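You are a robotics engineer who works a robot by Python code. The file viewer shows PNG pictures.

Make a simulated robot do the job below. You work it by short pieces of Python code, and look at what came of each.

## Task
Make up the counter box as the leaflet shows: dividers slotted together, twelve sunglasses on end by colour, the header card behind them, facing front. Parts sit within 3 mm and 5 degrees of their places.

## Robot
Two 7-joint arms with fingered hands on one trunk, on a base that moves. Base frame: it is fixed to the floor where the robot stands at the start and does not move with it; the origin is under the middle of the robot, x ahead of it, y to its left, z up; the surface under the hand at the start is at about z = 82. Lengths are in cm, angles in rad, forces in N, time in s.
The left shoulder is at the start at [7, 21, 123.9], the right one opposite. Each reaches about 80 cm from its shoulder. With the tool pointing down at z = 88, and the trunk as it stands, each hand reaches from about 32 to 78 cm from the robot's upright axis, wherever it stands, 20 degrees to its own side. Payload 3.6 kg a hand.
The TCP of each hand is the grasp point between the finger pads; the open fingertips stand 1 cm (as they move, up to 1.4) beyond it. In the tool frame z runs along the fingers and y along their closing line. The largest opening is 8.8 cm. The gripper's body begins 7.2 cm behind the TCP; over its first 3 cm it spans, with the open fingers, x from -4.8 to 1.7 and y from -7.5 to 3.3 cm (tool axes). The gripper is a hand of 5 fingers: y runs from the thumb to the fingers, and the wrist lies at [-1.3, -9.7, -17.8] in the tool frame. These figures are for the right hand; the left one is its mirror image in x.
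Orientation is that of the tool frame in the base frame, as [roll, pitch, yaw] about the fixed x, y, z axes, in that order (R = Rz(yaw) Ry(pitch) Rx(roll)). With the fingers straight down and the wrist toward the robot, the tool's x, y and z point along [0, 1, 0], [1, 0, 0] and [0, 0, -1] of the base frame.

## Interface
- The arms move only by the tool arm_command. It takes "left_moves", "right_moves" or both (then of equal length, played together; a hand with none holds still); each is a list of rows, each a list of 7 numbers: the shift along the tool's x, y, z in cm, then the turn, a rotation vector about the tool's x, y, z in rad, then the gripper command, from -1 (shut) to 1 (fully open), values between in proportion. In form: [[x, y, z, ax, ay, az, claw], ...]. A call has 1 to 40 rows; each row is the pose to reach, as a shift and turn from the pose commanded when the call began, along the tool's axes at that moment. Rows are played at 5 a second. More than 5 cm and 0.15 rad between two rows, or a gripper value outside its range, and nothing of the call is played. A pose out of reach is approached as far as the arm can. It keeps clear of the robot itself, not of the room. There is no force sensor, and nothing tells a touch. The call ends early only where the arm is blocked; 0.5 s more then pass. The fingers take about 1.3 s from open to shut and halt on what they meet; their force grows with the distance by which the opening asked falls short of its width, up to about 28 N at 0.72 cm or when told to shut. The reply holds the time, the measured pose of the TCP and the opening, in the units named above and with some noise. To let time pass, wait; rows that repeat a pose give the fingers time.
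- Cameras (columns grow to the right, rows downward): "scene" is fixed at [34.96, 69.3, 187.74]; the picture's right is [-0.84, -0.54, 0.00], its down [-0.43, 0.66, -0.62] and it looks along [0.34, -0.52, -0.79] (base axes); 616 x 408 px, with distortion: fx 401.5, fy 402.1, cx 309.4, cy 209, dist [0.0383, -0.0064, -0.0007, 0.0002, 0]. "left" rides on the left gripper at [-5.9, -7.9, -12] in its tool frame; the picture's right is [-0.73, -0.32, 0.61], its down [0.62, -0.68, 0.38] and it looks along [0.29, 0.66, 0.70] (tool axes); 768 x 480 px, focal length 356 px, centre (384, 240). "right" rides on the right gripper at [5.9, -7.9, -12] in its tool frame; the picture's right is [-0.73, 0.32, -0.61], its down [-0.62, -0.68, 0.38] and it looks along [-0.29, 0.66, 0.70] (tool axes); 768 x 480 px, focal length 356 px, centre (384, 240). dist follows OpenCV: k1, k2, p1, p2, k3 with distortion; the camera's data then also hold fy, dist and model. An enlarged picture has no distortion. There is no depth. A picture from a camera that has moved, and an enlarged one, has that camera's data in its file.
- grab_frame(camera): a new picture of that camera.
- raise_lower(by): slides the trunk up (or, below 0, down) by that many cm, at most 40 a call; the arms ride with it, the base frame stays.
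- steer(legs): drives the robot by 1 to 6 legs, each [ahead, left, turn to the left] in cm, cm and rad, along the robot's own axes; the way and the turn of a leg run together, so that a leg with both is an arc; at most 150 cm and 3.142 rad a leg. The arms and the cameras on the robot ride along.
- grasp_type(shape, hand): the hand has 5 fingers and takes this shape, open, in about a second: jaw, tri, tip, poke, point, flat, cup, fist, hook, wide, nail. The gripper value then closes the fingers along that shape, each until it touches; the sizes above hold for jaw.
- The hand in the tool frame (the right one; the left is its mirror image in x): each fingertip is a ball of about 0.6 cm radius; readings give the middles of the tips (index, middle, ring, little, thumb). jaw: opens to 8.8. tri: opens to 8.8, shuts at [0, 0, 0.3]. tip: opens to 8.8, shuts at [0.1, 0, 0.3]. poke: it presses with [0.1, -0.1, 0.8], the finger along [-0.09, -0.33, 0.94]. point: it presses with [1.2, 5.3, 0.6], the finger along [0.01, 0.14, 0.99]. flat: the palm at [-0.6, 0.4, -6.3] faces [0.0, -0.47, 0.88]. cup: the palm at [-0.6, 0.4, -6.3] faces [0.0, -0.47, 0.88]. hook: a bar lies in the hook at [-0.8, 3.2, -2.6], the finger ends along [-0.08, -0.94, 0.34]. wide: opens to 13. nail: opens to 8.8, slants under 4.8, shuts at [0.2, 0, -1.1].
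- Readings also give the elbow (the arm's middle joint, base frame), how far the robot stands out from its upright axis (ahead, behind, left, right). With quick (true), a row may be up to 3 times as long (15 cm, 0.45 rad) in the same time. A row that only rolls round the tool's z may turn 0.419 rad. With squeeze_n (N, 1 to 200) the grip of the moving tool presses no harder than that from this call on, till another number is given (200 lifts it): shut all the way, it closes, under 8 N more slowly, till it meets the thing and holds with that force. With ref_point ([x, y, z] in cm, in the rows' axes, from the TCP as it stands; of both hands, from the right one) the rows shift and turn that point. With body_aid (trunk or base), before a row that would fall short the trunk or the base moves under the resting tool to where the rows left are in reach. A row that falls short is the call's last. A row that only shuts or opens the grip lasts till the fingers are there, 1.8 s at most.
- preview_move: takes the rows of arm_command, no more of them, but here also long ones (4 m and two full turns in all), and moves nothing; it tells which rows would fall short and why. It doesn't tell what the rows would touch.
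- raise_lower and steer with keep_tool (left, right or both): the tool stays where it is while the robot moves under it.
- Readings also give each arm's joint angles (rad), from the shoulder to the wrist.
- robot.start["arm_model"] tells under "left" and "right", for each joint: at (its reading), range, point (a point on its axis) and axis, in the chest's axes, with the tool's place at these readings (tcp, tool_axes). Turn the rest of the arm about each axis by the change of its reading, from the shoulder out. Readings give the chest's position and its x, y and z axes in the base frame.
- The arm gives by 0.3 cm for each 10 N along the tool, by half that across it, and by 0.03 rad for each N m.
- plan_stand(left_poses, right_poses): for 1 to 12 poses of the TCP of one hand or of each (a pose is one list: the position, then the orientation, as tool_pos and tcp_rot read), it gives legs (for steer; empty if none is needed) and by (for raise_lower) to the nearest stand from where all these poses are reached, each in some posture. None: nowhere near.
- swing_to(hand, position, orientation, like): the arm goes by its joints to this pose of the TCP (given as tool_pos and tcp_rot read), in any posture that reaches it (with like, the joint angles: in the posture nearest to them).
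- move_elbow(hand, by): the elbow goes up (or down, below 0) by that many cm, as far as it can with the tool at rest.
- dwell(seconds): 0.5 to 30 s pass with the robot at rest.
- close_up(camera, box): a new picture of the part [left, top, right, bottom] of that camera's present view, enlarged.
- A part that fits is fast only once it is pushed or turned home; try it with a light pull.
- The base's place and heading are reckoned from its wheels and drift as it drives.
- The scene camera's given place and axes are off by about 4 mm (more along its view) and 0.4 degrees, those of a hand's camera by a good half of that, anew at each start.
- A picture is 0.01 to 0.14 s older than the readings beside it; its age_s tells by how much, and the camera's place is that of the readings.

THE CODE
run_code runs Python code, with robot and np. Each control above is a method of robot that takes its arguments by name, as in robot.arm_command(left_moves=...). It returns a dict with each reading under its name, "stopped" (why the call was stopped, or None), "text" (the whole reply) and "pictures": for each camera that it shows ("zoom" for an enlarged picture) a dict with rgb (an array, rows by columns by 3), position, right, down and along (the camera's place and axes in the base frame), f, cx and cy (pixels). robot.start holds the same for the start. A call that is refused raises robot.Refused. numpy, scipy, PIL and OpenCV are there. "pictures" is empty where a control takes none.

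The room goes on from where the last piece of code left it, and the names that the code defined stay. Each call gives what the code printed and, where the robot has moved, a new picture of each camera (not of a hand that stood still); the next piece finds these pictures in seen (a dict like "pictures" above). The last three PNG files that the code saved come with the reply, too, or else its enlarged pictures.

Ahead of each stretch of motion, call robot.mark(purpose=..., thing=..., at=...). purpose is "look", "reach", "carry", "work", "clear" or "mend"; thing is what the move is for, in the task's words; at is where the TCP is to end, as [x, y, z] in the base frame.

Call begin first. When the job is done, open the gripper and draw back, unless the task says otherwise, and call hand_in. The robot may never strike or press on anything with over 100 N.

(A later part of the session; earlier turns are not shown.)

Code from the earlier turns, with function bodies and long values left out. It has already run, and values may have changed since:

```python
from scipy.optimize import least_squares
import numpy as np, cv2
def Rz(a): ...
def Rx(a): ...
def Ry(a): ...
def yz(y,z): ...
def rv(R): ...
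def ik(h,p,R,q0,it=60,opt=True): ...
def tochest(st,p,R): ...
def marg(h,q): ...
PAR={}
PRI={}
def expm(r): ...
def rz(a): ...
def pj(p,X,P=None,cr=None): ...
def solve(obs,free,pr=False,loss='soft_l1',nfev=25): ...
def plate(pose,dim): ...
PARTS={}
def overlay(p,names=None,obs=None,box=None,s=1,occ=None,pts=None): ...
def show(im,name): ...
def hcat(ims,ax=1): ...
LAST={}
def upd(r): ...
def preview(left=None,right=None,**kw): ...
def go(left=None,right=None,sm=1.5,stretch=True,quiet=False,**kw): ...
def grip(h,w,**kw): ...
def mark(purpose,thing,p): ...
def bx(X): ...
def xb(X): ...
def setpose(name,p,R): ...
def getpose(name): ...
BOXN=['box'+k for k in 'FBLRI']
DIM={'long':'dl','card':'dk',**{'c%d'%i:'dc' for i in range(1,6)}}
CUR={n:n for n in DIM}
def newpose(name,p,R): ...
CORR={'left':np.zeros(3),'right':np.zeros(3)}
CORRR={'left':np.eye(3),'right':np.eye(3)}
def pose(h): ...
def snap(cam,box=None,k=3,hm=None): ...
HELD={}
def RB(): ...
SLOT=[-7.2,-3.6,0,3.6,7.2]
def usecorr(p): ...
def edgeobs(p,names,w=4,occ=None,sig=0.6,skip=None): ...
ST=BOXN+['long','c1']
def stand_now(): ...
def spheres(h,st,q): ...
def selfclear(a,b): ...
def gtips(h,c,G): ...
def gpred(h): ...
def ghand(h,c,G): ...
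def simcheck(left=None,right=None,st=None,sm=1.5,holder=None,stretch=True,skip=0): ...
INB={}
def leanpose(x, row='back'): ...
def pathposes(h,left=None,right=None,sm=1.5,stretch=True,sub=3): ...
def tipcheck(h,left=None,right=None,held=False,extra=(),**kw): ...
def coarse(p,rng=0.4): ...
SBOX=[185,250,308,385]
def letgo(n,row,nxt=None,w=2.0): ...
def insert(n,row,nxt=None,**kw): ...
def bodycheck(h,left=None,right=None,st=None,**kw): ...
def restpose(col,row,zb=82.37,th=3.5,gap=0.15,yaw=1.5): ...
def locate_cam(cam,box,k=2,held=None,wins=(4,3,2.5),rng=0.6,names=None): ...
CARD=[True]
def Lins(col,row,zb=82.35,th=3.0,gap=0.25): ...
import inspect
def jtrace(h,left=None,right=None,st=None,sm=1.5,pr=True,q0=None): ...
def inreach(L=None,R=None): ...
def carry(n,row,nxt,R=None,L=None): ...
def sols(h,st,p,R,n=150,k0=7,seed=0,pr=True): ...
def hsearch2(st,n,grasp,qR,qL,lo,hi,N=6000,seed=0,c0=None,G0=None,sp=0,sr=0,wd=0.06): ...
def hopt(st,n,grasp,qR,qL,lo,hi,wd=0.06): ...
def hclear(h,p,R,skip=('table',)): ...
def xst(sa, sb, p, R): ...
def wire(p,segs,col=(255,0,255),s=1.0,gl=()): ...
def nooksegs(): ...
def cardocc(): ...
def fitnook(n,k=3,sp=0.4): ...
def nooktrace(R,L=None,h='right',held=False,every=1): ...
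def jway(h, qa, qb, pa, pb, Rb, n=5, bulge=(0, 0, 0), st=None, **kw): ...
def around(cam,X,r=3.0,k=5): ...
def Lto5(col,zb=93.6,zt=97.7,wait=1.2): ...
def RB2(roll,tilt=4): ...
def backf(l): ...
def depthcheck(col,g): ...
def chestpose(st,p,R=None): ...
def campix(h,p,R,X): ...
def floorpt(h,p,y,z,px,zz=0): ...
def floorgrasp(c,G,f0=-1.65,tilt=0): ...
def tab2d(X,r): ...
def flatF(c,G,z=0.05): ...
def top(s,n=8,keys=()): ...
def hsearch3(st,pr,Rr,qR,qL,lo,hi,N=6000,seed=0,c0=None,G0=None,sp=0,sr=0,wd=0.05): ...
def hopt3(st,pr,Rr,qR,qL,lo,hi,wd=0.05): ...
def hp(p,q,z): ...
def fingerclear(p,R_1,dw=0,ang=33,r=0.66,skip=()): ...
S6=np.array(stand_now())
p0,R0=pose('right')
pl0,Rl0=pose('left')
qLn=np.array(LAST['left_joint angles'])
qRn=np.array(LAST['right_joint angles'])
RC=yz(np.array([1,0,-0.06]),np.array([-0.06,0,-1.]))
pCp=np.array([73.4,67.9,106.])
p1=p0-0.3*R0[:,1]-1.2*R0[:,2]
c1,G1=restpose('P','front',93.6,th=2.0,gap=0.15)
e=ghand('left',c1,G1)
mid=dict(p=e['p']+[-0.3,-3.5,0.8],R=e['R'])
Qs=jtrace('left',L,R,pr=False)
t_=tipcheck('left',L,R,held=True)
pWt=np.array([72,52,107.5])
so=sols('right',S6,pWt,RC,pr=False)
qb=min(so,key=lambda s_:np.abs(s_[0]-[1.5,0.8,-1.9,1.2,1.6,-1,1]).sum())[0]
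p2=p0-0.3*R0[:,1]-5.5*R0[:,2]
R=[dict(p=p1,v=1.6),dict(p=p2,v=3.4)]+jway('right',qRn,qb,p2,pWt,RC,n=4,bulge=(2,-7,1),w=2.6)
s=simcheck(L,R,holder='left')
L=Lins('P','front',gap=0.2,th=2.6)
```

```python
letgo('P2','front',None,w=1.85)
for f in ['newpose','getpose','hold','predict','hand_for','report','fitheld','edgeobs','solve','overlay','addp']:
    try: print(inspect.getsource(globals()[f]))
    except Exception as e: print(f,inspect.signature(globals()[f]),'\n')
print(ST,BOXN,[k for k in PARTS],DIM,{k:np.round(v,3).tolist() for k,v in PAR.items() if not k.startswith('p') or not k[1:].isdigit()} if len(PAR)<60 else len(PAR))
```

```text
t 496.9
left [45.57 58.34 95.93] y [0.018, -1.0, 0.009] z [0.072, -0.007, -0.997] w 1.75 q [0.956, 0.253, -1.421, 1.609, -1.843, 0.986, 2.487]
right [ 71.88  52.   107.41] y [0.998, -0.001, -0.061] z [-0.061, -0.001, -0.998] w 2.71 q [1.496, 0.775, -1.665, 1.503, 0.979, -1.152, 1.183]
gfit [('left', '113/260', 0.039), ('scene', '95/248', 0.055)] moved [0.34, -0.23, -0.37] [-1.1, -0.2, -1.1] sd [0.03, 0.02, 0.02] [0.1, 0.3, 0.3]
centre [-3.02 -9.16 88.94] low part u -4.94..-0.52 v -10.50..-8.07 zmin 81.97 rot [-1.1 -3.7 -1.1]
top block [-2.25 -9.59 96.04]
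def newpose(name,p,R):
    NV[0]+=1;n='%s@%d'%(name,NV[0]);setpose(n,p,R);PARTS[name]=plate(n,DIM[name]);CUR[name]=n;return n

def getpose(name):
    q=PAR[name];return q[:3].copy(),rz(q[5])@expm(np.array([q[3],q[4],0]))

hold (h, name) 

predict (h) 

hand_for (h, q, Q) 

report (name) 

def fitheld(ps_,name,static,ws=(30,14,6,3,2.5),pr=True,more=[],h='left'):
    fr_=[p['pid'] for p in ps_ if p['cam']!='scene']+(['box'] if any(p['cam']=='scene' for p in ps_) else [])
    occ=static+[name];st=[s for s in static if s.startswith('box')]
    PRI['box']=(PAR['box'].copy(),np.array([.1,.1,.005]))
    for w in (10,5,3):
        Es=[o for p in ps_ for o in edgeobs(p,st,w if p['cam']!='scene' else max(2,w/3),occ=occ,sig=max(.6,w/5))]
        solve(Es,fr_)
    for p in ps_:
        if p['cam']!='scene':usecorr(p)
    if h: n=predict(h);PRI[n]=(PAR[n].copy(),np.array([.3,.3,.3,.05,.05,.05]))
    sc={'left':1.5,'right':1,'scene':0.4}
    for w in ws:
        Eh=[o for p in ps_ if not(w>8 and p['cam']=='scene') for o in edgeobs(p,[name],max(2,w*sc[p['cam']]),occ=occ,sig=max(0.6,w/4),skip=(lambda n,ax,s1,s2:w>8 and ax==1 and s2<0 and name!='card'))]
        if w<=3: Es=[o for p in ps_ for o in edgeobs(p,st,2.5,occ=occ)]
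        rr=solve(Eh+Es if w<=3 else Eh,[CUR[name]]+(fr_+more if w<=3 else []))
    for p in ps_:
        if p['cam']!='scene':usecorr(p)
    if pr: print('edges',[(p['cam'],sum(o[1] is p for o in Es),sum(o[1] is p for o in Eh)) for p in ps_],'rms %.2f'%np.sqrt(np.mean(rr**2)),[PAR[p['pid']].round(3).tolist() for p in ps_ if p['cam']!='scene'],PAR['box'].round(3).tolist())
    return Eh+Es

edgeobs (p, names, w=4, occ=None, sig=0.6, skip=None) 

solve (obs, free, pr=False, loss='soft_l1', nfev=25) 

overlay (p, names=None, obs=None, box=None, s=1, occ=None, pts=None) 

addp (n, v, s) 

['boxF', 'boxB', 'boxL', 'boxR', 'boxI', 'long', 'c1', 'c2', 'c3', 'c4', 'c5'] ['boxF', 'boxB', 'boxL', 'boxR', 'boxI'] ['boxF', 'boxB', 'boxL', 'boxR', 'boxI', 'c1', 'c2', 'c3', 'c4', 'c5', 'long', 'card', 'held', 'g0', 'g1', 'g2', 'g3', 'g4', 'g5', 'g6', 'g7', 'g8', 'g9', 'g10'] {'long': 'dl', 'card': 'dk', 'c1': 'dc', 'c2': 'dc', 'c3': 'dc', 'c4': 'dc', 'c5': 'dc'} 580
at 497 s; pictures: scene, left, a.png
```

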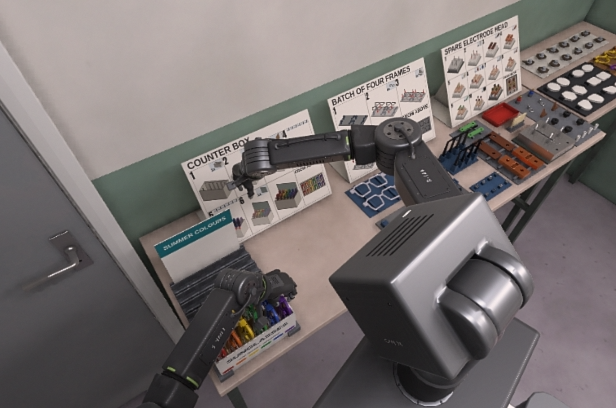

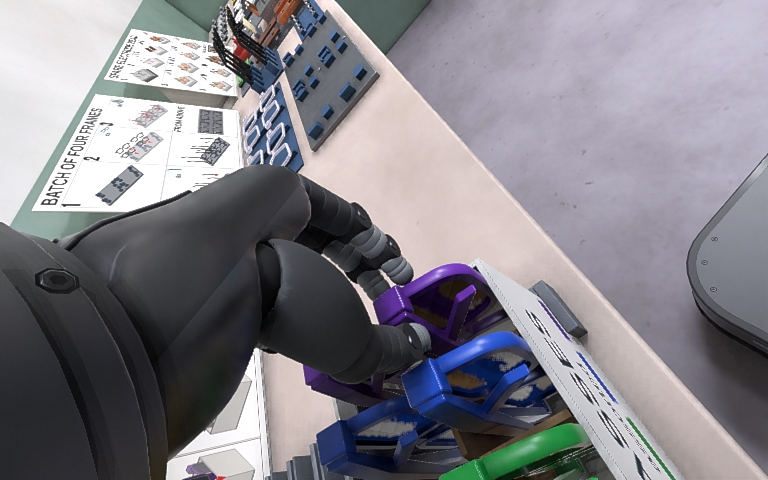

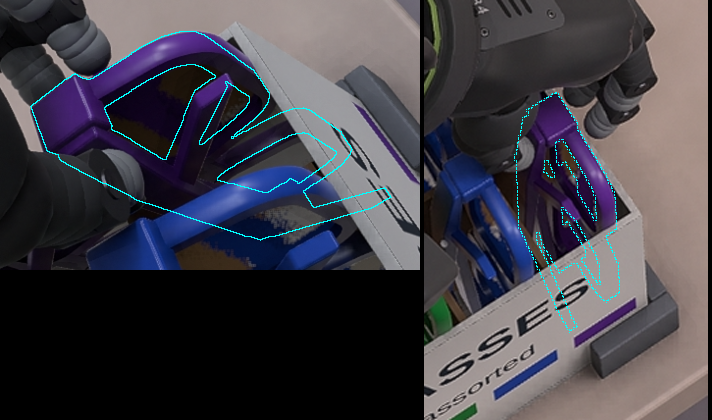

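```python
INB['P2']=leanpose([-8.97,3,0,0],'front');INB['R1']=leanpose([9.0,2.6,0,0.3],'front')
print(CUR,PAR['dk'],PAR[CUR['card']],PRI[CUR['card']]);R_1,c_,h_=PARTS['card'](PAR);print(R_1.round(3),c_,h_)
for n in BOXN:
    R_1,c_,h_=PARTS[n](PAR);b=bx(c_);print(n,'u %.2f..%.2f v %.2f..%.2f z %.2f..%.2f'%(b[0]-h_[0],b[0]+h_[0],b[1]-h_[1],b[1]+h_[1],b[2]-h_[2],b[2]+h_[2]))
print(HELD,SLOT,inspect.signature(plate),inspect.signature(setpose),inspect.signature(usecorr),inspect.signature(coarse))
pS=snap('scene',[145,195,260,295],5);pR=snap('right',[0,0,300,400],2);pR['hm']='half'
show(hcat([overlay(pS,['card'],s=1),overlay(pR,['card'],s=0.7)]),'a.png')
```

```text
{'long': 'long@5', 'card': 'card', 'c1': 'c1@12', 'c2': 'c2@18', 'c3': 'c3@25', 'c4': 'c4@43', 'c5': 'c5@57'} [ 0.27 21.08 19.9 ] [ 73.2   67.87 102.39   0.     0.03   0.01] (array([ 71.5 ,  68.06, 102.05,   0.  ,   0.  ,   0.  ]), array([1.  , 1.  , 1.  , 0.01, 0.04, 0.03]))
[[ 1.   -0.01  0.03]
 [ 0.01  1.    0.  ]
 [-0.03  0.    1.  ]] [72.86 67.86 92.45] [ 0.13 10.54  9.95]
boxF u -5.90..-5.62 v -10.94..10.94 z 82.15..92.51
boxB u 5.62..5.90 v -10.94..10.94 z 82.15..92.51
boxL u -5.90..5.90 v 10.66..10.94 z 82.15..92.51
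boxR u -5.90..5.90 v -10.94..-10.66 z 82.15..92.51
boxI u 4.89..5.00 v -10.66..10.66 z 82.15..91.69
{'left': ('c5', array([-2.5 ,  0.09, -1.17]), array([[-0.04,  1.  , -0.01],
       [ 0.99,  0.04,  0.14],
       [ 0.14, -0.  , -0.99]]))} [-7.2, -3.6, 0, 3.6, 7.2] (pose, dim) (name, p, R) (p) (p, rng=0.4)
at 497 s; pictures: a.png
```

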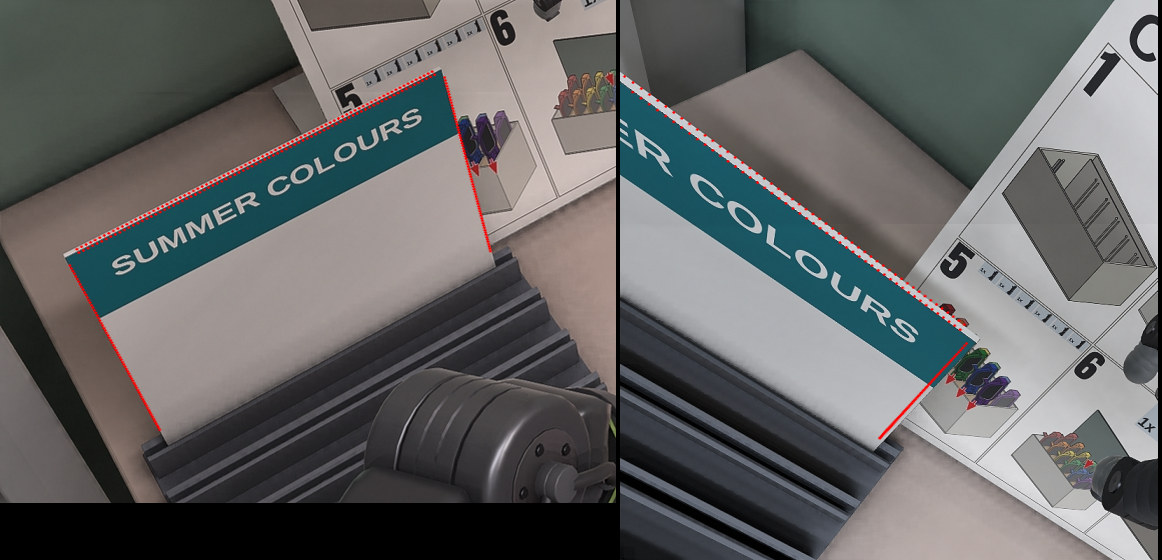

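```python
p0,R0=pose('left');RLv=yz(np.array([0,-1,0.]),np.array([0,0,-1.]));pLv=np.array([55.5,87,106.5])
print(campix('left',pLv,RLv,xb(np.array([[5.3,10.6,92.5],[5.3,-10.6,92.5],[5.3,10.5,112],[-5.6,10.6,92.5]]))).tolist())
L=[dict(p=p0+[0,0,2.8],v=1.8),dict(p=p0+[0.5,4,8],v=3.5),dict(p=[50,78,106.5],R=RLv),dict(p=pLv,w=3.0)]
RC=yz(np.array([1,0.008,-0.03]),np.array([-0.03,0,-1.]));pCp=np.array([73.3,67.85,105.6]);R=[dict(wait=5),dict(p=pCp+[0,-4,1],R=RC),dict(p=pCp,v=1.5)]
Qs=jtrace('left',L,R,pr=False);print(Qs[-1].round(2));Qs=jtrace('right',L,R,pr=False);print(Qs[-1].round(2));s=simcheck(L,R);t_=tipcheck('left',L,R);bodycheck('left',L,R);inreach(L,R)
assert s[:,4].min()>5
mark('reach','header card (left hand draws back from the purple pair)',pCp);go(L,R)
```

```text
[[478.0, 249.0], [392.0, 132.0], [299.0, 96.0], [592.0, 160.0]]
[ 1.55  0.51 -1.86  1.03 -0.75  1.24  1.58]
[ 1.49  0.26 -1.74  1.03  1.01 -1.11  1.25]
sim min [Lmarg Lenv Rmarg Renv self g-hand g-env] [0.17 1.75 0.29 5.19 9.95] at [12  0  0 12 11] of 13
left tips/held vs standing pairs: min [-0.] at [4] of 40 start [0.01]
left body vs standing pairs [1.9, 2.3, 3.5, 5.0, 7.1, 8.9, 9.8, 10.4, 10.8, 11.3, 11.5, 12.1, 13.4, 14.1]
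t 500.9
left [ 55.71  86.82 106.27] y [0.001, -1.0, 0.002] z [-0.006, -0.002, -1.0] w 2.77 q [1.482, 0.529, -1.684, 1.044, -0.897, 1.299, 1.649]
right [ 73.42  67.7  105.45] y [1.0, 0.005, -0.027] z [-0.027, -0.0, -1.0] w 2.71 q [1.478, 0.283, -1.696, 1.059, 0.972, -1.138, 1.251]
at 501 s; pictures: scene, right, left
```

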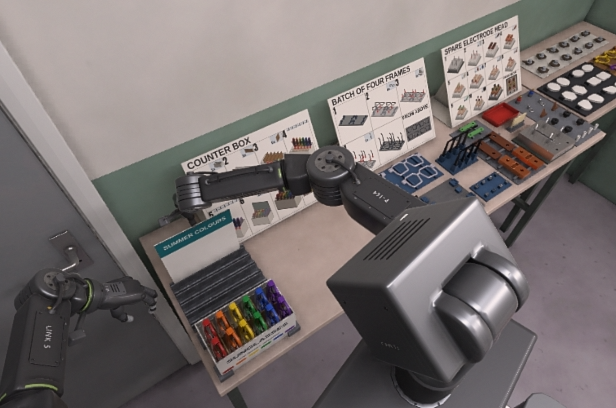

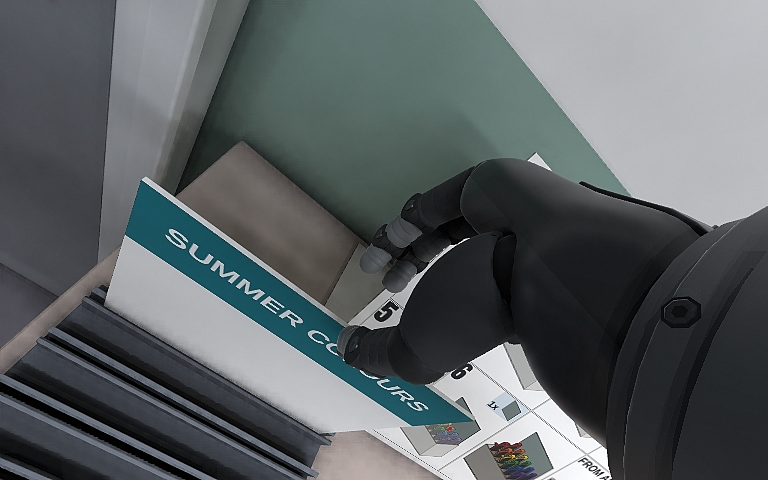

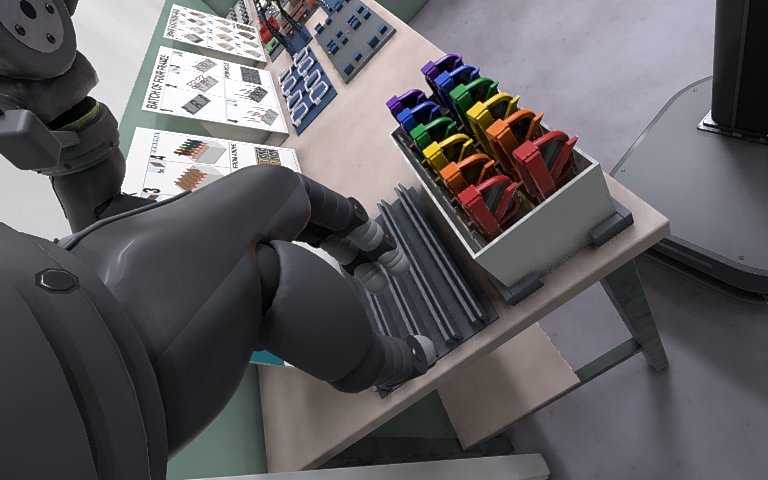

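```python
pL5,imb=locate_cam('left',[370,40,640,310],4);show(pL5['rgb'],'a.png')
ps=snap('scene',SBOX,6);show(ps['rgb'],'b.png')
CORR['right'][:]=0;CORRR['right']=np.eye(3);pR=snap('right',[90,160,490,450],2);pR['hm']='half'
q0,Q0=getpose('card');n=newpose('card',q0,Q0);PRI[n]=(PAR[n].copy(),np.array([.5,.5,.15,.01,.02,.02]))
PARTS['rib']=lambda P_:(np.eye(3),np.array([71.7,68,83.6]),np.array([0.3,12,1.9]))
for w in(20,10,5,3):
    Eh=edgeobs(pR,['card'],w,occ=['card','rib'],sig=max(.6,w/4));rr=solve(Eh,[n])
print(len(Eh),np.sqrt(np.mean(rr**2)).round(2),PAR[n].round(3).tolist());show(overlay(pR,['card'],Eh,occ=['card','rib']),'c.png')
```

```text
left box edges 17 rms 0.52 corr [-0.08  0.14  0.07] [-0.1  -0.35  0.3 ]
4 0.16 [73.323, 67.486, 102.271, -0.002, 0.055, 0.004]
at 501 s; pictures: a.png, b.png, c.png
```

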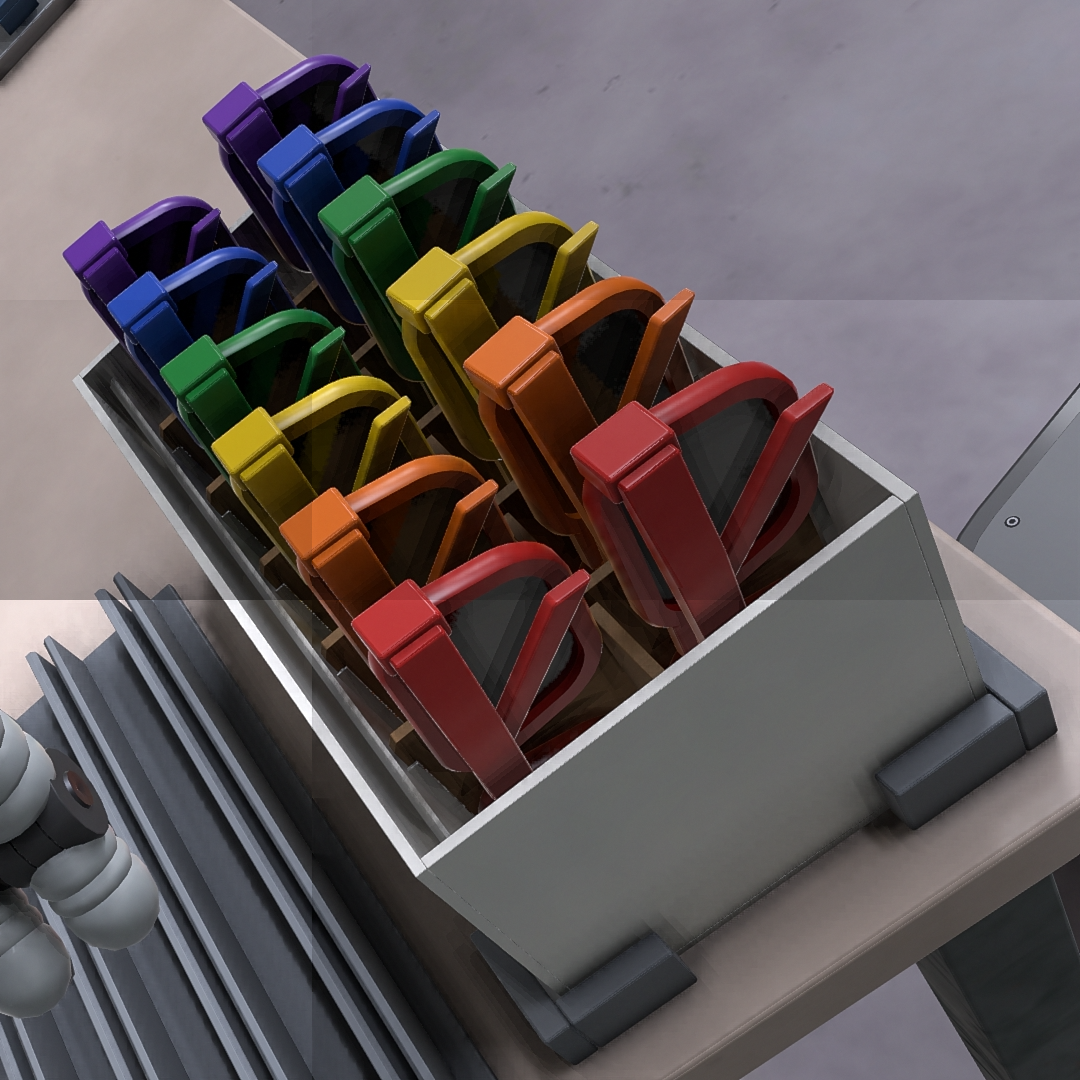

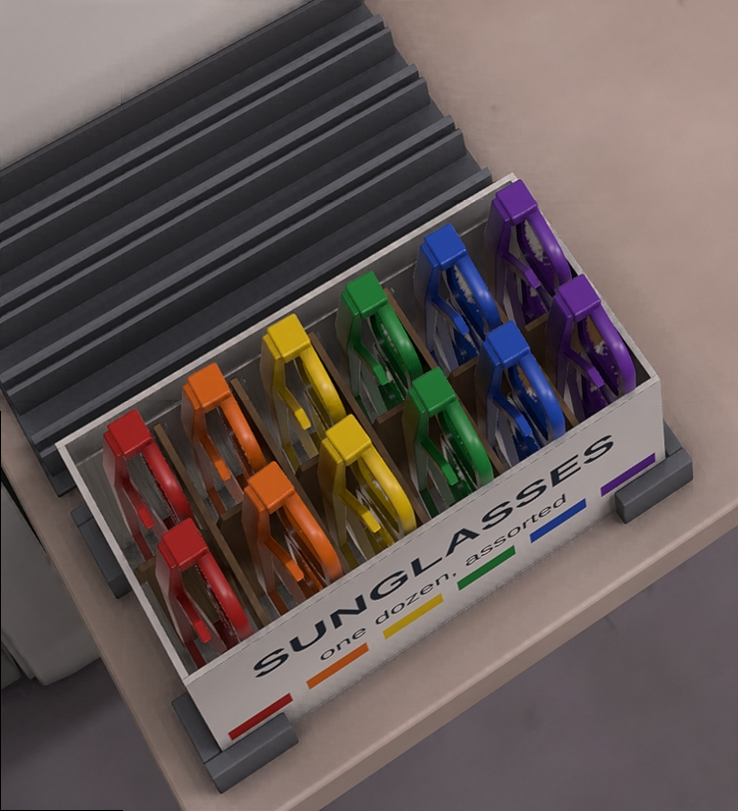

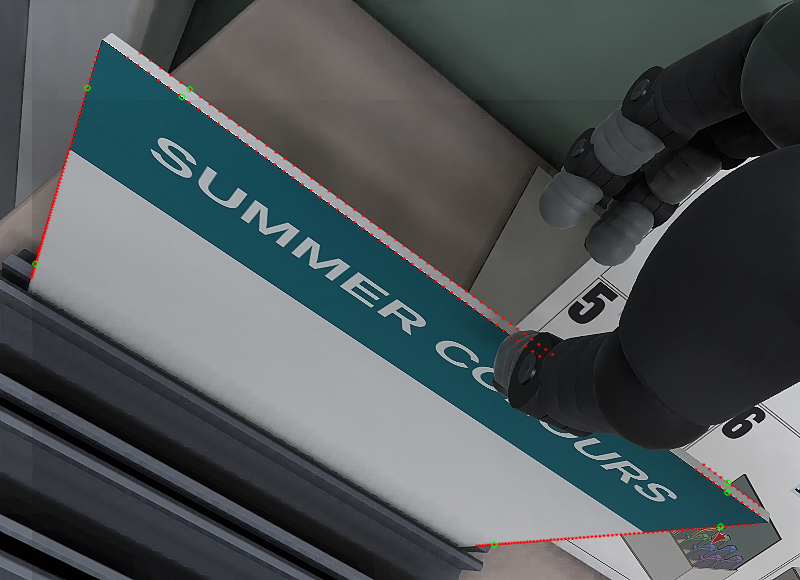

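```python
q,Q_c=getpose(CUR['card']);Q_c=rz(0.005)@expm(np.array([0,0.045,0]));RC=yz(Q_c[:,0],-Q_c[:,2]);pC=q-0.85*Q_c[:,2];print(pC.round(2),RC.round(3))
mark('reach','header card',pC);go(None,[dict(p=pC-1.8*RC[:,2],R=RC,w=2.2,v=1.4),dict(p=pC,v=0.9)])
pR=snap('right',[60,110,560,450],2);pR['hm']='half';n=newpose('card',q,Q_c);PRI[n]=(PAR[n].copy(),np.array([.3,.3,.15,.01,.02,.02]))
for w in(14,8,4,3):
    Eh=edgeobs(pR,['card'],w,occ=['card','rib'],sig=max(.6,w/4));rr=solve(Eh,[n])
q,Q_c=getpose(n);p,R_1=pose('right');print(len(Eh),PAR[n].round(3).tolist(),'tips in card frame',((np.array(LAST['right_fingertips'])[[0,1,4]]@R_1.T+p-q)@Q_c).round(2).tolist());show(overlay(pR,['card'],Eh,occ=['card','rib']),'c.png')
```

```text
[ 73.29  67.49 101.42] [[-0.01  1.   -0.04]
 [ 1.    0.01 -0.  ]
 [ 0.   -0.04 -1.  ]]
t 502.5
left [ 55.52  86.88 106.29] y [0.005, -1.0, 0.005] z [-0.005, -0.005, -1.0] w 2.77 q [1.482, 0.529, -1.684, 1.044, -0.897, 1.299, 1.649]
right [ 73.29  67.46 101.53] y [0.999, 0.007, -0.044] z [-0.044, -0.003, -0.999] w 2.1 q [1.407, 0.26, -1.702, 0.998, 0.941, -1.084, 1.251]
4 [73.364, 67.527, 102.376, -0.002, 0.058, 0.005] tips in card frame [[1.74, 0.61, -1.16], [1.68, -0.74, -1.16], [-1.86, -0.02, -1.16]]
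at 503 s; pictures: scene, right, c.png
```

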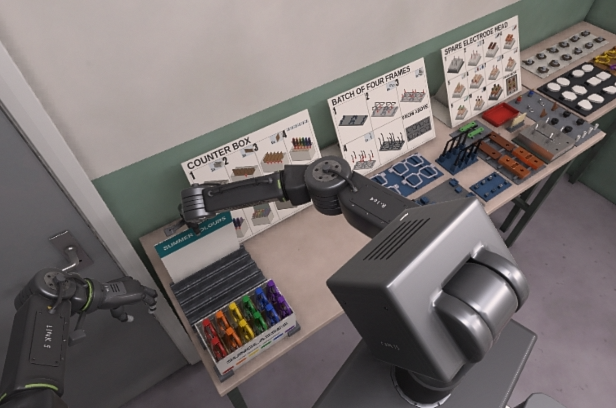

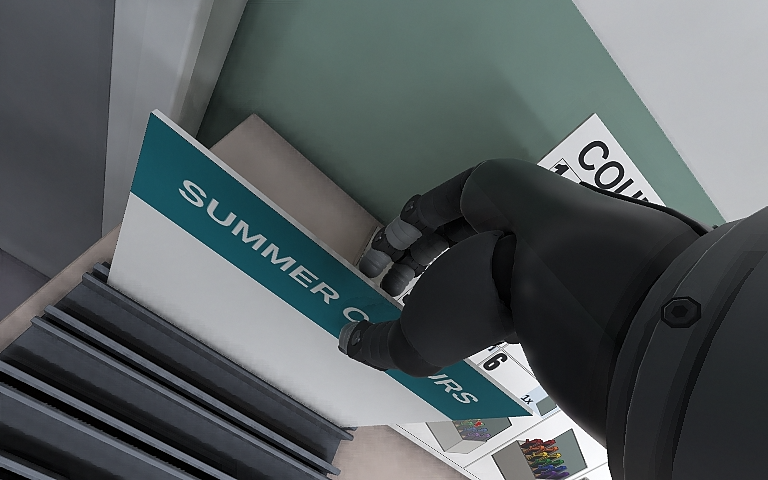

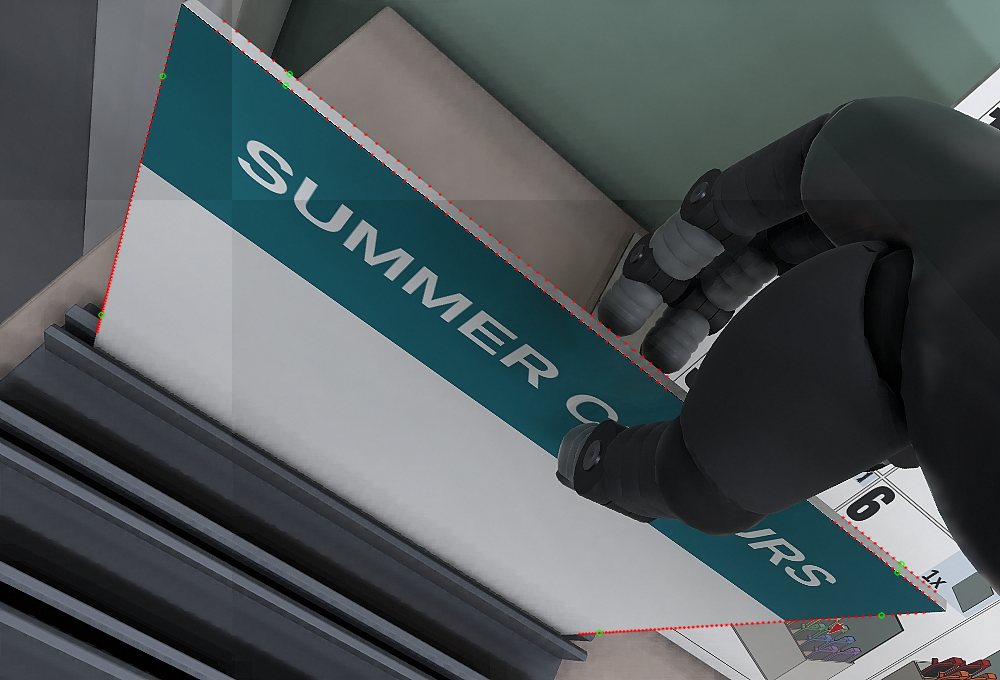

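```python
grip('right',0,squeeze_n=14,quiet=True);print(LAST['right_width'],LAST['right_fingertips'])
def fitcardR(q,Q_c,ws=(14,8,4,3),occ=('card',),sp=0.3,sr=0.03,box=[40,90,600,480]):
    pR=snap('right',box,2);pR['hm']='shut';n=newpose('card',q,Q_c);PRI[n]=(PAR[n].copy(),np.array([sp,sp,sp,sr,sr,sr]))
    for w in ws:
        Eh=edgeobs(pR,['card'],w,occ=list(occ),sig=max(.6,w/4));rr=solve(Eh,[n])
    q,Q_c=getpose(n);p,R_1=pose('right');print(len(Eh),'rms %.2f'%np.sqrt(np.mean(rr**2)),PAR[n].round(3).tolist(),'tips',((np.array(LAST['right_fingertips'])[[0,1,4]]@R_1.T+p-q)@Q_c).round(2).tolist())
    KH[:]=[R_1.T@(q-p),R_1.T@Q_c];return overlay(pR,['card'],Eh,occ=list(occ),s=0.7)
KH=[None,None];kpred=lambda:(pose('right')[0]+pose('right')[1]@KH[0],pose('right')[1]@KH[1])
im=fitcardR(q,Q_c,occ=('card','rib'));CARD[0]=False
p0,R0=pose('right');mark('carry','header card out of its rack',p0+[0,0,5]);go(None,[dict(p=p0-1.2*R0[:,2],v=0.7),dict(p=p0-4.8*R0[:,2],v=1.3)])
im2=fitcardR(*kpred());show(hcat([im,im2]),'c.png')
```

```text
0.0 [[0.81, 0.51, 0.26], [-0.7, 0.51, 0.3], [-2.11, -0.58, -4.89], [-3.06, -0.75, -5.39], [0.02, -0.48, 0.21]]
4 rms 0.17 [73.392, 67.533, 102.412, -0.005, 0.06, 0.005] tips [[0.48, 0.76, -1.18], [0.49, -0.75, -1.22], [-0.5, -0.03, -1.14]]
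t 505.8
left [ 55.53  86.89 106.28] y [0.005, -1.0, 0.005] z [-0.005, -0.005, -1.0] w 2.77 q [1.482, 0.527, -1.684, 1.044, -0.897, 1.299, 1.649]
right [ 73.69  67.43 106.32] y [0.999, 0.005, -0.045] z [-0.045, -0.004, -0.999] w 0.0 q [1.475, 0.286, -1.655, 1.049, 0.977, -1.166, 1.21]
2 rms 0.01 [73.698, 67.485, 107.198, -0.004, 0.062, 0.004] tips [[0.65, 0.56, -1.2], [0.3, -1.12, -1.19], [-0.43, -0.03, -1.09]]
at 506 s; pictures: scene, right, c.png
```

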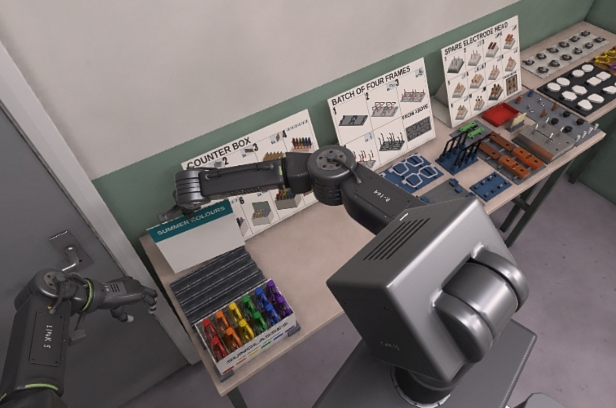

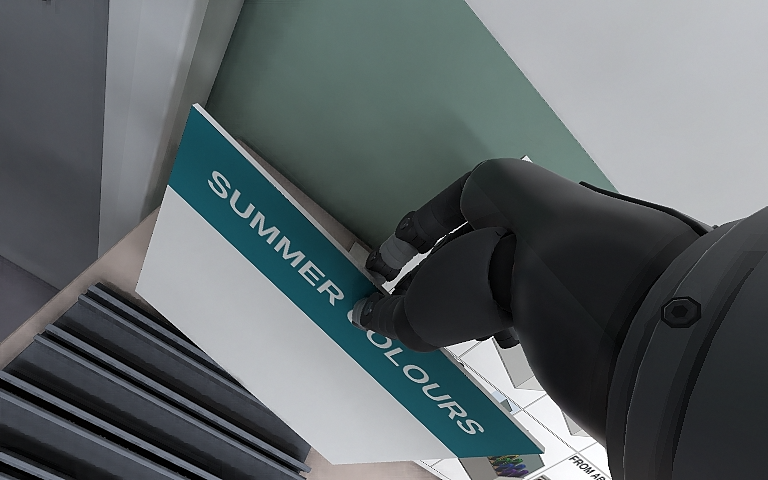

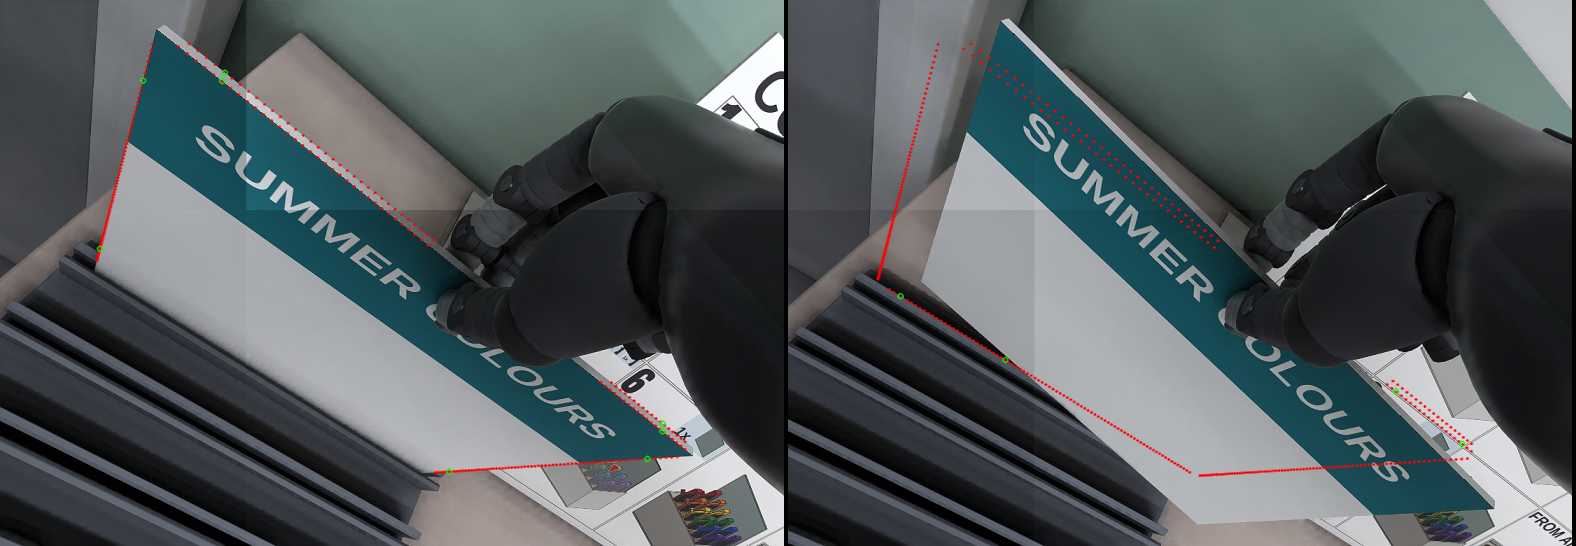

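```python
def cardcorners(q,Q_c):
    t_,w_,h_=PAR['dk'];return np.array([[-t_/2,w_/2,0],[-t_/2,-w_/2,0],[-t_/2,w_/2,-h_],[-t_/2,-w_/2,-h_]])@Q_c.T+q
def pnp(pix,q,Q_c):
    p=snap('right',[0,0,768,480],1)
    r_=least_squares(lambda x:(pj(p,cardcorners(q+x[:3],expm(x[3:])@Q_c))-pix).ravel(),np.zeros(6));print('pnp res',r_.fun.round(1));return q+r_.x[:3],expm(r_.x[3:])@Q_c
q,Q_c=pnp(np.array([(193,106),(543,454),(136,289),(333,464.)]),*kpred());im=fitcardR(q,Q_c,ws=(8,4,3,3));show(im,'c.png');print(np.degrees(PAR[CUR['card']][3:]).round(1),LAST['right_fingertips'],cardcorners(*kpred()).round(2))
```

```text
pnp res [ 0.  -0.1  0.1  0.   0.2  0.4 -0.4 -0.3]
5 rms 0.38 [73.819, 67.401, 107.215, -0.076, 0.083, -0.173] tips [[0.44, 0.8, -1.16], [0.38, -0.91, -1.27], [-0.52, 0.03, -1.13]]
[-4.3  4.8 -9.9] [[0.61, 0.6, 0.33], [-1.07, 0.24, 0.32], [-2.12, -0.4, -5.49], [-3.05, -0.54, -5.9], [0.02, -0.48, 0.21]] [[ 75.47  77.78 106.43]
 [ 71.91  57.06 108.02]
 [ 73.58  76.59  86.66]
 [ 70.02  55.87  88.25]]
at 506 s; pictures: c.png
```

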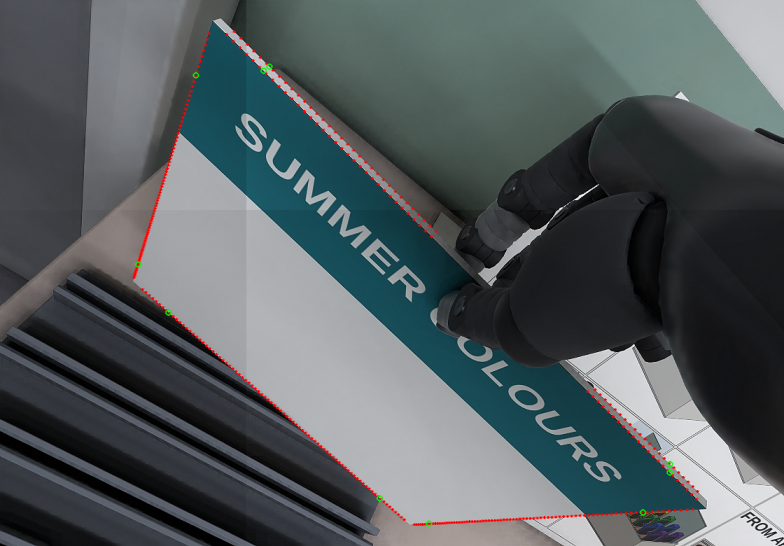

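```python
def khand(ub,vb,zb,pitch=0,roll=0,yaw=0):
    # hand pose for the card's bottom-edge centre at box (ub,vb), height zb
    Qt=RB()@Rz(yaw)@Ry(pitch)@Rx(roll);q=xb(np.array([ub,vb,zb]))+Qt@[0,0,PAR['dk'][2]];R_1=Qt@KH[1].T;return dict(p=q-R_1@KH[0],R=R_1)
def ktrace(R,every=1):
    Qs=jtrace('right',None,R,pr=False);st=stand_now();XL=spheres('left',st,np.array(LAST['left_joint angles']))
    for qq,(p,R_1) in list(zip(Qs,pathposes('right',None,R,sub=1)[1:]))[::every]:
        C_=bx(cardcorners(p+R_1@KH[0],R_1@KH[1]));print(p.round(1),qq.round(2).tolist(),'m %.2f'%marg('right',qq),'self %.1f'%selfclear(XL,spheres('right',st,qq)),'low corners',C_[2].round(1),C_[3].round(1))
R=[dict(**khand(22,0,90.5),v=1.5,a=0.04),dict(**khand(15,0,94),v=1.8,a=0.04),dict(**khand(8.5,0,93.6),v=1.3)]
ktrace(R+[dict(**khand(5.3,0,93.2),v=0.8),dict(**khand(5.3,0,82.4),v=3)]);preview(None,R+[khand(5.3,0,93.2),khand(5.3,0,82.4)])
```

```text
[ 73.4  67.5 106.5] [1.49, 0.28, -1.7, 1.05, 1.01, -1.14, 1.21] m 0.28 self 10.6 low corners [25.5  8.8 86.9] [ 21.9 -11.9  88.4]
[ 72.8  67.6 107.1] [1.52, 0.32, -1.73, 1.12, 1.01, -1.12, 1.24] m 0.30 self 10.7 low corners [24.9  9.1 87.5] [ 21.9 -11.7  88.7]
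[ 72.1  67.6 107.6] [1.53, 0.35, -1.74, 1.2, 1.0, -1.1, 1.26] m 0.31 self 10.9 low corners [24.2  9.5 88.2] [ 21.9 -11.5  89.1]
[ 71.4  67.7 108.2] [1.55, 0.38, -1.75, 1.27, 0.98, -1.09, 1.28] m 0.32 self 11.2 low corners [23.5  9.8 88.9] [ 21.9 -11.2  89.5]
[ 70.7  67.8 108.8] [1.56, 0.41, -1.75, 1.33, 0.96, -1.08, 1.29] m 0.33 self 11.6 low corners [22.7 10.1 89.7] [ 21.9 -10.9  90. ]
[ 69.9  67.9 109.4] [1.57, 0.44, -1.74, 1.4, 0.94, -1.08, 1.3] m 0.34 self 12.0 low corners [21.9 10.4 90.4] [ 21.7 -10.6  90.5]
[ 68.6  67.9 110.1] [1.59, 0.46, -1.76, 1.47, 0.94, -1.1, 1.34] m 0.32 self 12.5 low corners [20.6 10.5 91.1] [ 20.6 -10.5  91.1]
[ 67.   67.9 111. ] [1.64, 0.48, -1.79, 1.55, 0.95, -1.12, 1.4] m 0.29 self 12.9 low corners [19.  10.5 92. ] [ 19.  -10.5  92. ]
[ 65.4  67.9 111.8] [1.69, 0.49, -1.84, 1.62, 0.97, -1.13, 1.46] m 0.28 self 13.4 low corners [17.4 10.5 92.8] [ 17.4 -10.5  92.8]
[ 63.8  67.9 112.5] [1.75, 0.49, -1.88, 1.69, 0.99, -1.14, 1.52] m 0.27 self 14.0 low corners [15.8 10.5 93.5] [ 15.8 -10.5  93.5]
[ 62.4  67.9 112.9] [1.79, 0.49, -1.92, 1.75, 1.0, -1.15, 1.58] m 0.27 self 14.5 low corners [14.3 10.5 93.9] [ 14.3 -10.5  93.9]
[ 61.1  67.8 112.9] [1.83, 0.49, -1.96, 1.8, 1.0, -1.15, 1.64] m 0.26 self 14.8 low corners [13.  10.5 93.9] [ 13.  -10.5  93.9]
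[ 59.8  67.8 112.8] [1.85, 0.48, -1.99, 1.85, 1.0, -1.16, 1.69] m 0.26 self 15.0 low corners [11.7 10.5 93.8] [ 11.7 -10.5  93.8]
[ 58.5  67.8 112.7] [1.88, 0.48, -2.01, 1.9, 1.0, -1.16, 1.74] m 0.25 self 14.7 low corners [10.4 10.5 93.7] [ 10.4 -10.5  93.7]
[ 57.2  67.8 112.6] [1.91, 0.47, -2.04, 1.94, 1.0, -1.17, 1.79] m 0.25 self 14.5 low corners [ 9.1 10.5 93.6] [  9.1 -10.5  93.6]
[ 56.1  67.8 112.6] [1.93, 0.45, -2.06, 1.98, 1.0, -1.17, 1.84] m 0.24 self 14.4 low corners [ 8.1 10.5 93.6] [  8.1 -10.5  93.6]
[ 55.3  67.8 112.5] [1.95, 0.44, -2.08, 2.0, 1.0, -1.17, 1.87] m 0.24 self 14.4 low corners [ 7.3 10.5 93.5] [  7.3 -10.5  93.5]
[ 54.5  67.8 112.4] [1.96, 0.43, -2.09, 2.03, 0.99, -1.18, 1.91] m 0.24 self 14.4 low corners [ 6.5 10.5 93.4] [  6.5 -10.5  93.4]
[ 53.7  67.8 112.2] [1.98, 0.42, -2.1, 2.05, 0.99, -1.18, 1.94] m 0.23 self 14.5 low corners [ 5.7 10.5 93.2] [  5.7 -10.5  93.2]
[ 53.3  67.8 110.9] [1.95, 0.41, -2.12, 2.06, 0.95, -1.18, 1.98] m 0.23 self 14.1 low corners [ 5.2 10.5 91.9] [  5.2 -10.5  91.9]
[ 53.2  67.8 108.1] [1.87, 0.4, -2.13, 2.05, 0.87, -1.19, 2.01] m 0.22 self 13.6 low corners [ 5.2 10.5 89.1] [  5.2 -10.5  89.1]
[ 53.2  67.8 105.1] [1.77, 0.4, -2.12, 2.02, 0.78, -1.21, 2.02] m 0.20 self 13.2 low corners [ 5.2 10.5 86.1] [  5.2 -10.5  86.1]
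[ 53.2  67.8 102.5] [1.66, 0.41, -2.1, 1.98, 0.7, -1.23, 2.01] m 0.18 self 13.0 low corners [ 5.2 10.5 83.5] [  5.2 -10.5  83.5]
[ 53.2  67.8 101.4] [1.59, 0.43, -2.05, 1.97, 0.66, -1.26, 1.97] m 0.16 self 13.0 low corners [ 5.2 10.5 82.4] [  5.2 -10.5  82.4]
20 rows; every row is in reach
right fingertips at the last pose, as now bent (base frame): [[75.4, 42.6, 101.2], [74.8, 41.0, 101.1], [73.6, 39.9, 106.8], [73.3, 38.9, 107.1], [74.2, 42.2, 101.2]]
at 506 s; pictures: scene
```

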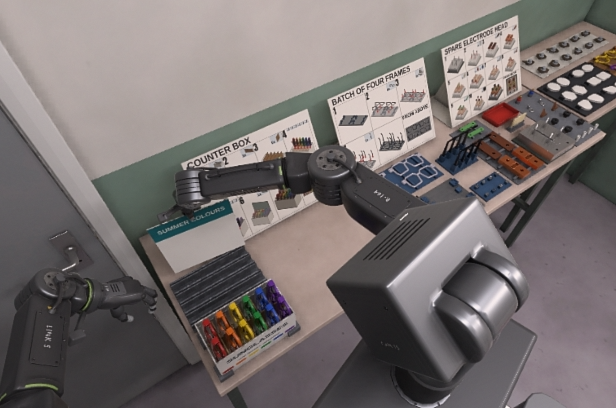

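```python
mark('carry','header card to the slot behind the sunglasses',khand(5.3,0,82.4)['p']);KH0=[KH[0].copy(),KH[1].copy()];go(None,R)
im=fitcardR(*kpred(),ws=(25,14,8,4,3));show(im,'c.png');print('in hand turn',np.degrees(rv(KH[1]@KH0[1].T)).round(1),(KH[0]-KH0[0]).round(2),LAST['right_fingertips']);print(bx(cardcorners(*kpred())).round(2))
```

```text
t 509.8
left [ 55.48  86.94 106.21] y [0.005, -1.0, 0.005] z [-0.005, -0.005, -1.0] w 2.77 q [1.477, 0.525, -1.686, 1.04, -0.897, 1.295, 1.646]
right [ 56.15  68.   112.65] y [0.98, 0.191, 0.046] z [0.034, 0.067, -0.997] w 0.0 q [1.843, 0.494, -1.951, 1.983, 0.96, -1.25, 1.782]
1 rms 0.02 [56.153, 67.921, 113.531, 0.005, 0.017, 0.008] tips [[0.29, 0.82, -1.05], [0.66, -0.87, -1.22], [-0.59, -0.17, -1.14]]
in hand turn [0.6 0.2 0.4] [ 0.01 -0.06  0.02] [[0.67, 0.4, 0.23], [-1.07, 0.44, 0.31], [-2.12, -0.4, -5.49], [-3.11, -0.46, -5.96], [-0.14, -0.65, 0.21]]
[[  8.09  10.76 113.58]
 [  8.   -10.33 113.48]
 [  7.76  10.85  93.69]
 [  7.67 -10.23  93.59]]
at 510 s; pictures: scene, right, c.png
```

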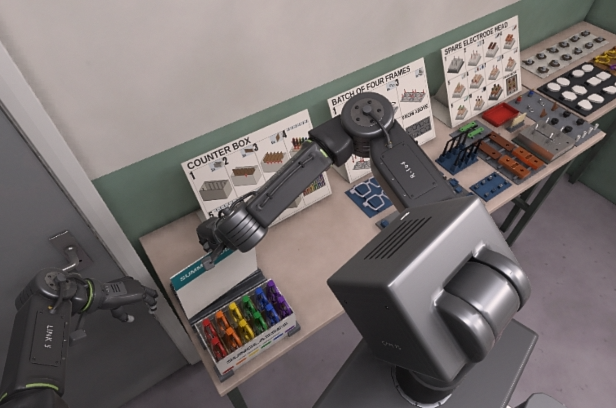

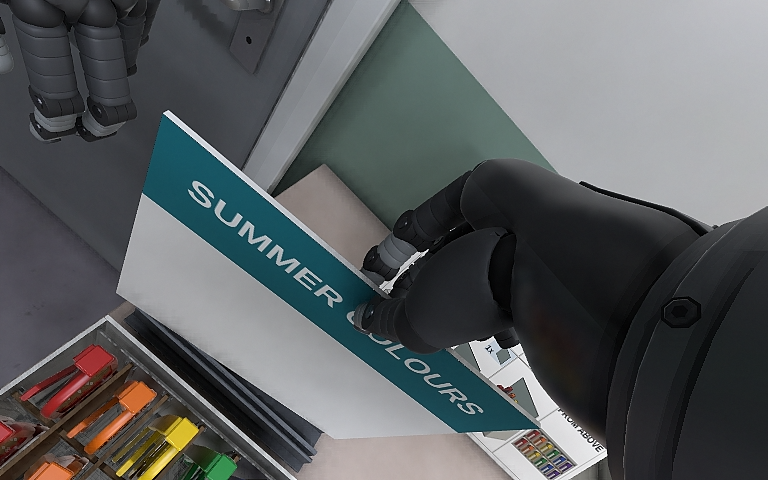

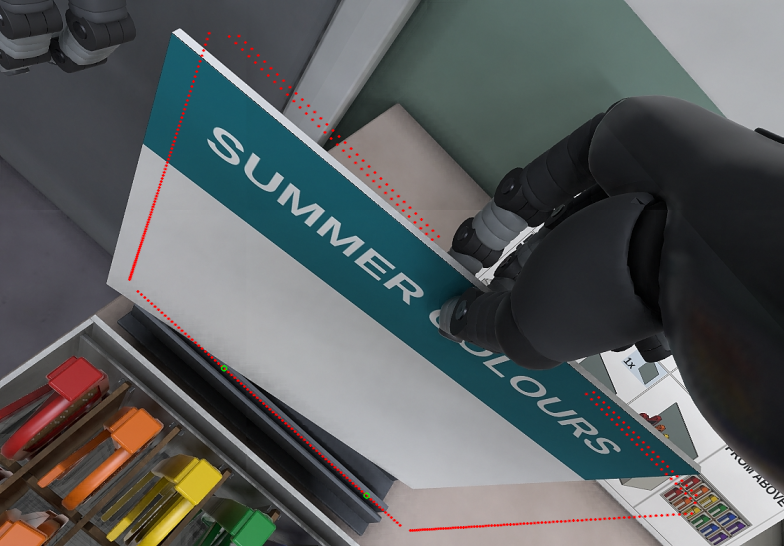

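```python
q,Q_c=pnp(np.array([(163,113),(539,430),(117,292),(333,439.)]),*kpred());im=fitcardR(q,Q_c,ws=(8,4,3,3));print(np.degrees(PAR[CUR['card']][3:]).round(1));print(bx(cardcorners(*kpred())).round(2))
pl=snap('left',[200,0,640,330],2);show(hcat([im,overlay(pl,['card']+BOXN,s=0.8)]),'c.png')
```

```text
pnp res [ 0.1  0.2 -0.3 -0.  -0.6 -0.7  1.1  0.5]
5 rms 0.27 [56.073, 67.819, 113.569, 0.04, -0.024, 0.147] tips [[0.45, 0.83, -1.14], [0.58, -0.91, -1.25], [-0.56, -0.03, -1.15]]
[ 2.3 -1.4  8.4]
[[  6.54  10.53 113.98]
 [  9.4  -10.34 113.15]
 [  6.92  11.38  94.11]
 [  9.77  -9.49  93.27]]
at 510 s; pictures: c.png
```

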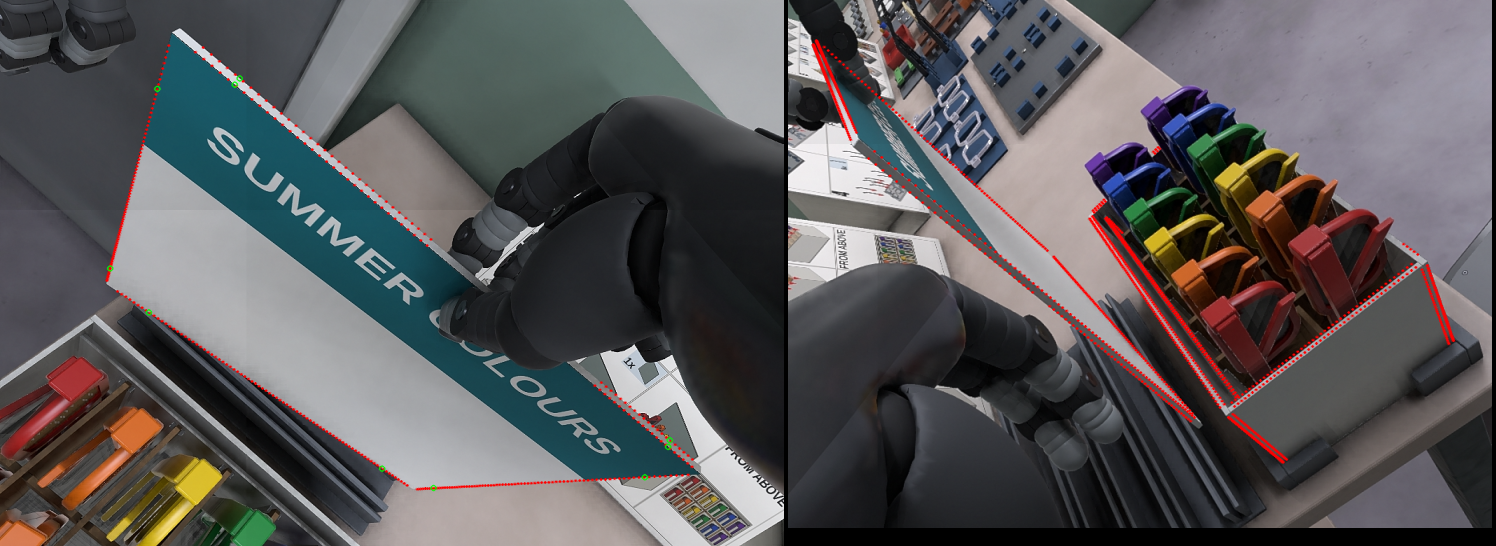

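```python
def inhand():
    E_=KH[1]@np.array([[0,1,0],[1,0,0],[0,0,-1.]]).T;return np.degrees(rv(E_)).round(1),KH[0].round(2)
print(inhand());r=robot.dwell(seconds=2);upd(r);im=fitcardR(*kpred(),ws=(14,8,4,3));print(inhand(),LAST['right_fingertips']);show(im,'c.png')
```

```text
(array([ 1.1, -1.2,  2.7]), array([-0.11, -0.07, -0.93]))
5 rms 0.28 [56.04, 67.794, 113.6, 0.04, -0.023, 0.147] tips [[0.45, 0.83, -1.14], [0.58, -0.91, -1.25], [-0.56, -0.03, -1.15]]
(array([ 1.2, -1.2,  2.7]), array([-0.11, -0.07, -0.93])) [[0.67, 0.4, 0.23], [-1.07, 0.44, 0.31], [-2.12, -0.4, -5.49], [-3.11, -0.46, -5.96], [-0.14, -0.65, 0.21]]
at 512 s; pictures: scene, c.png
```

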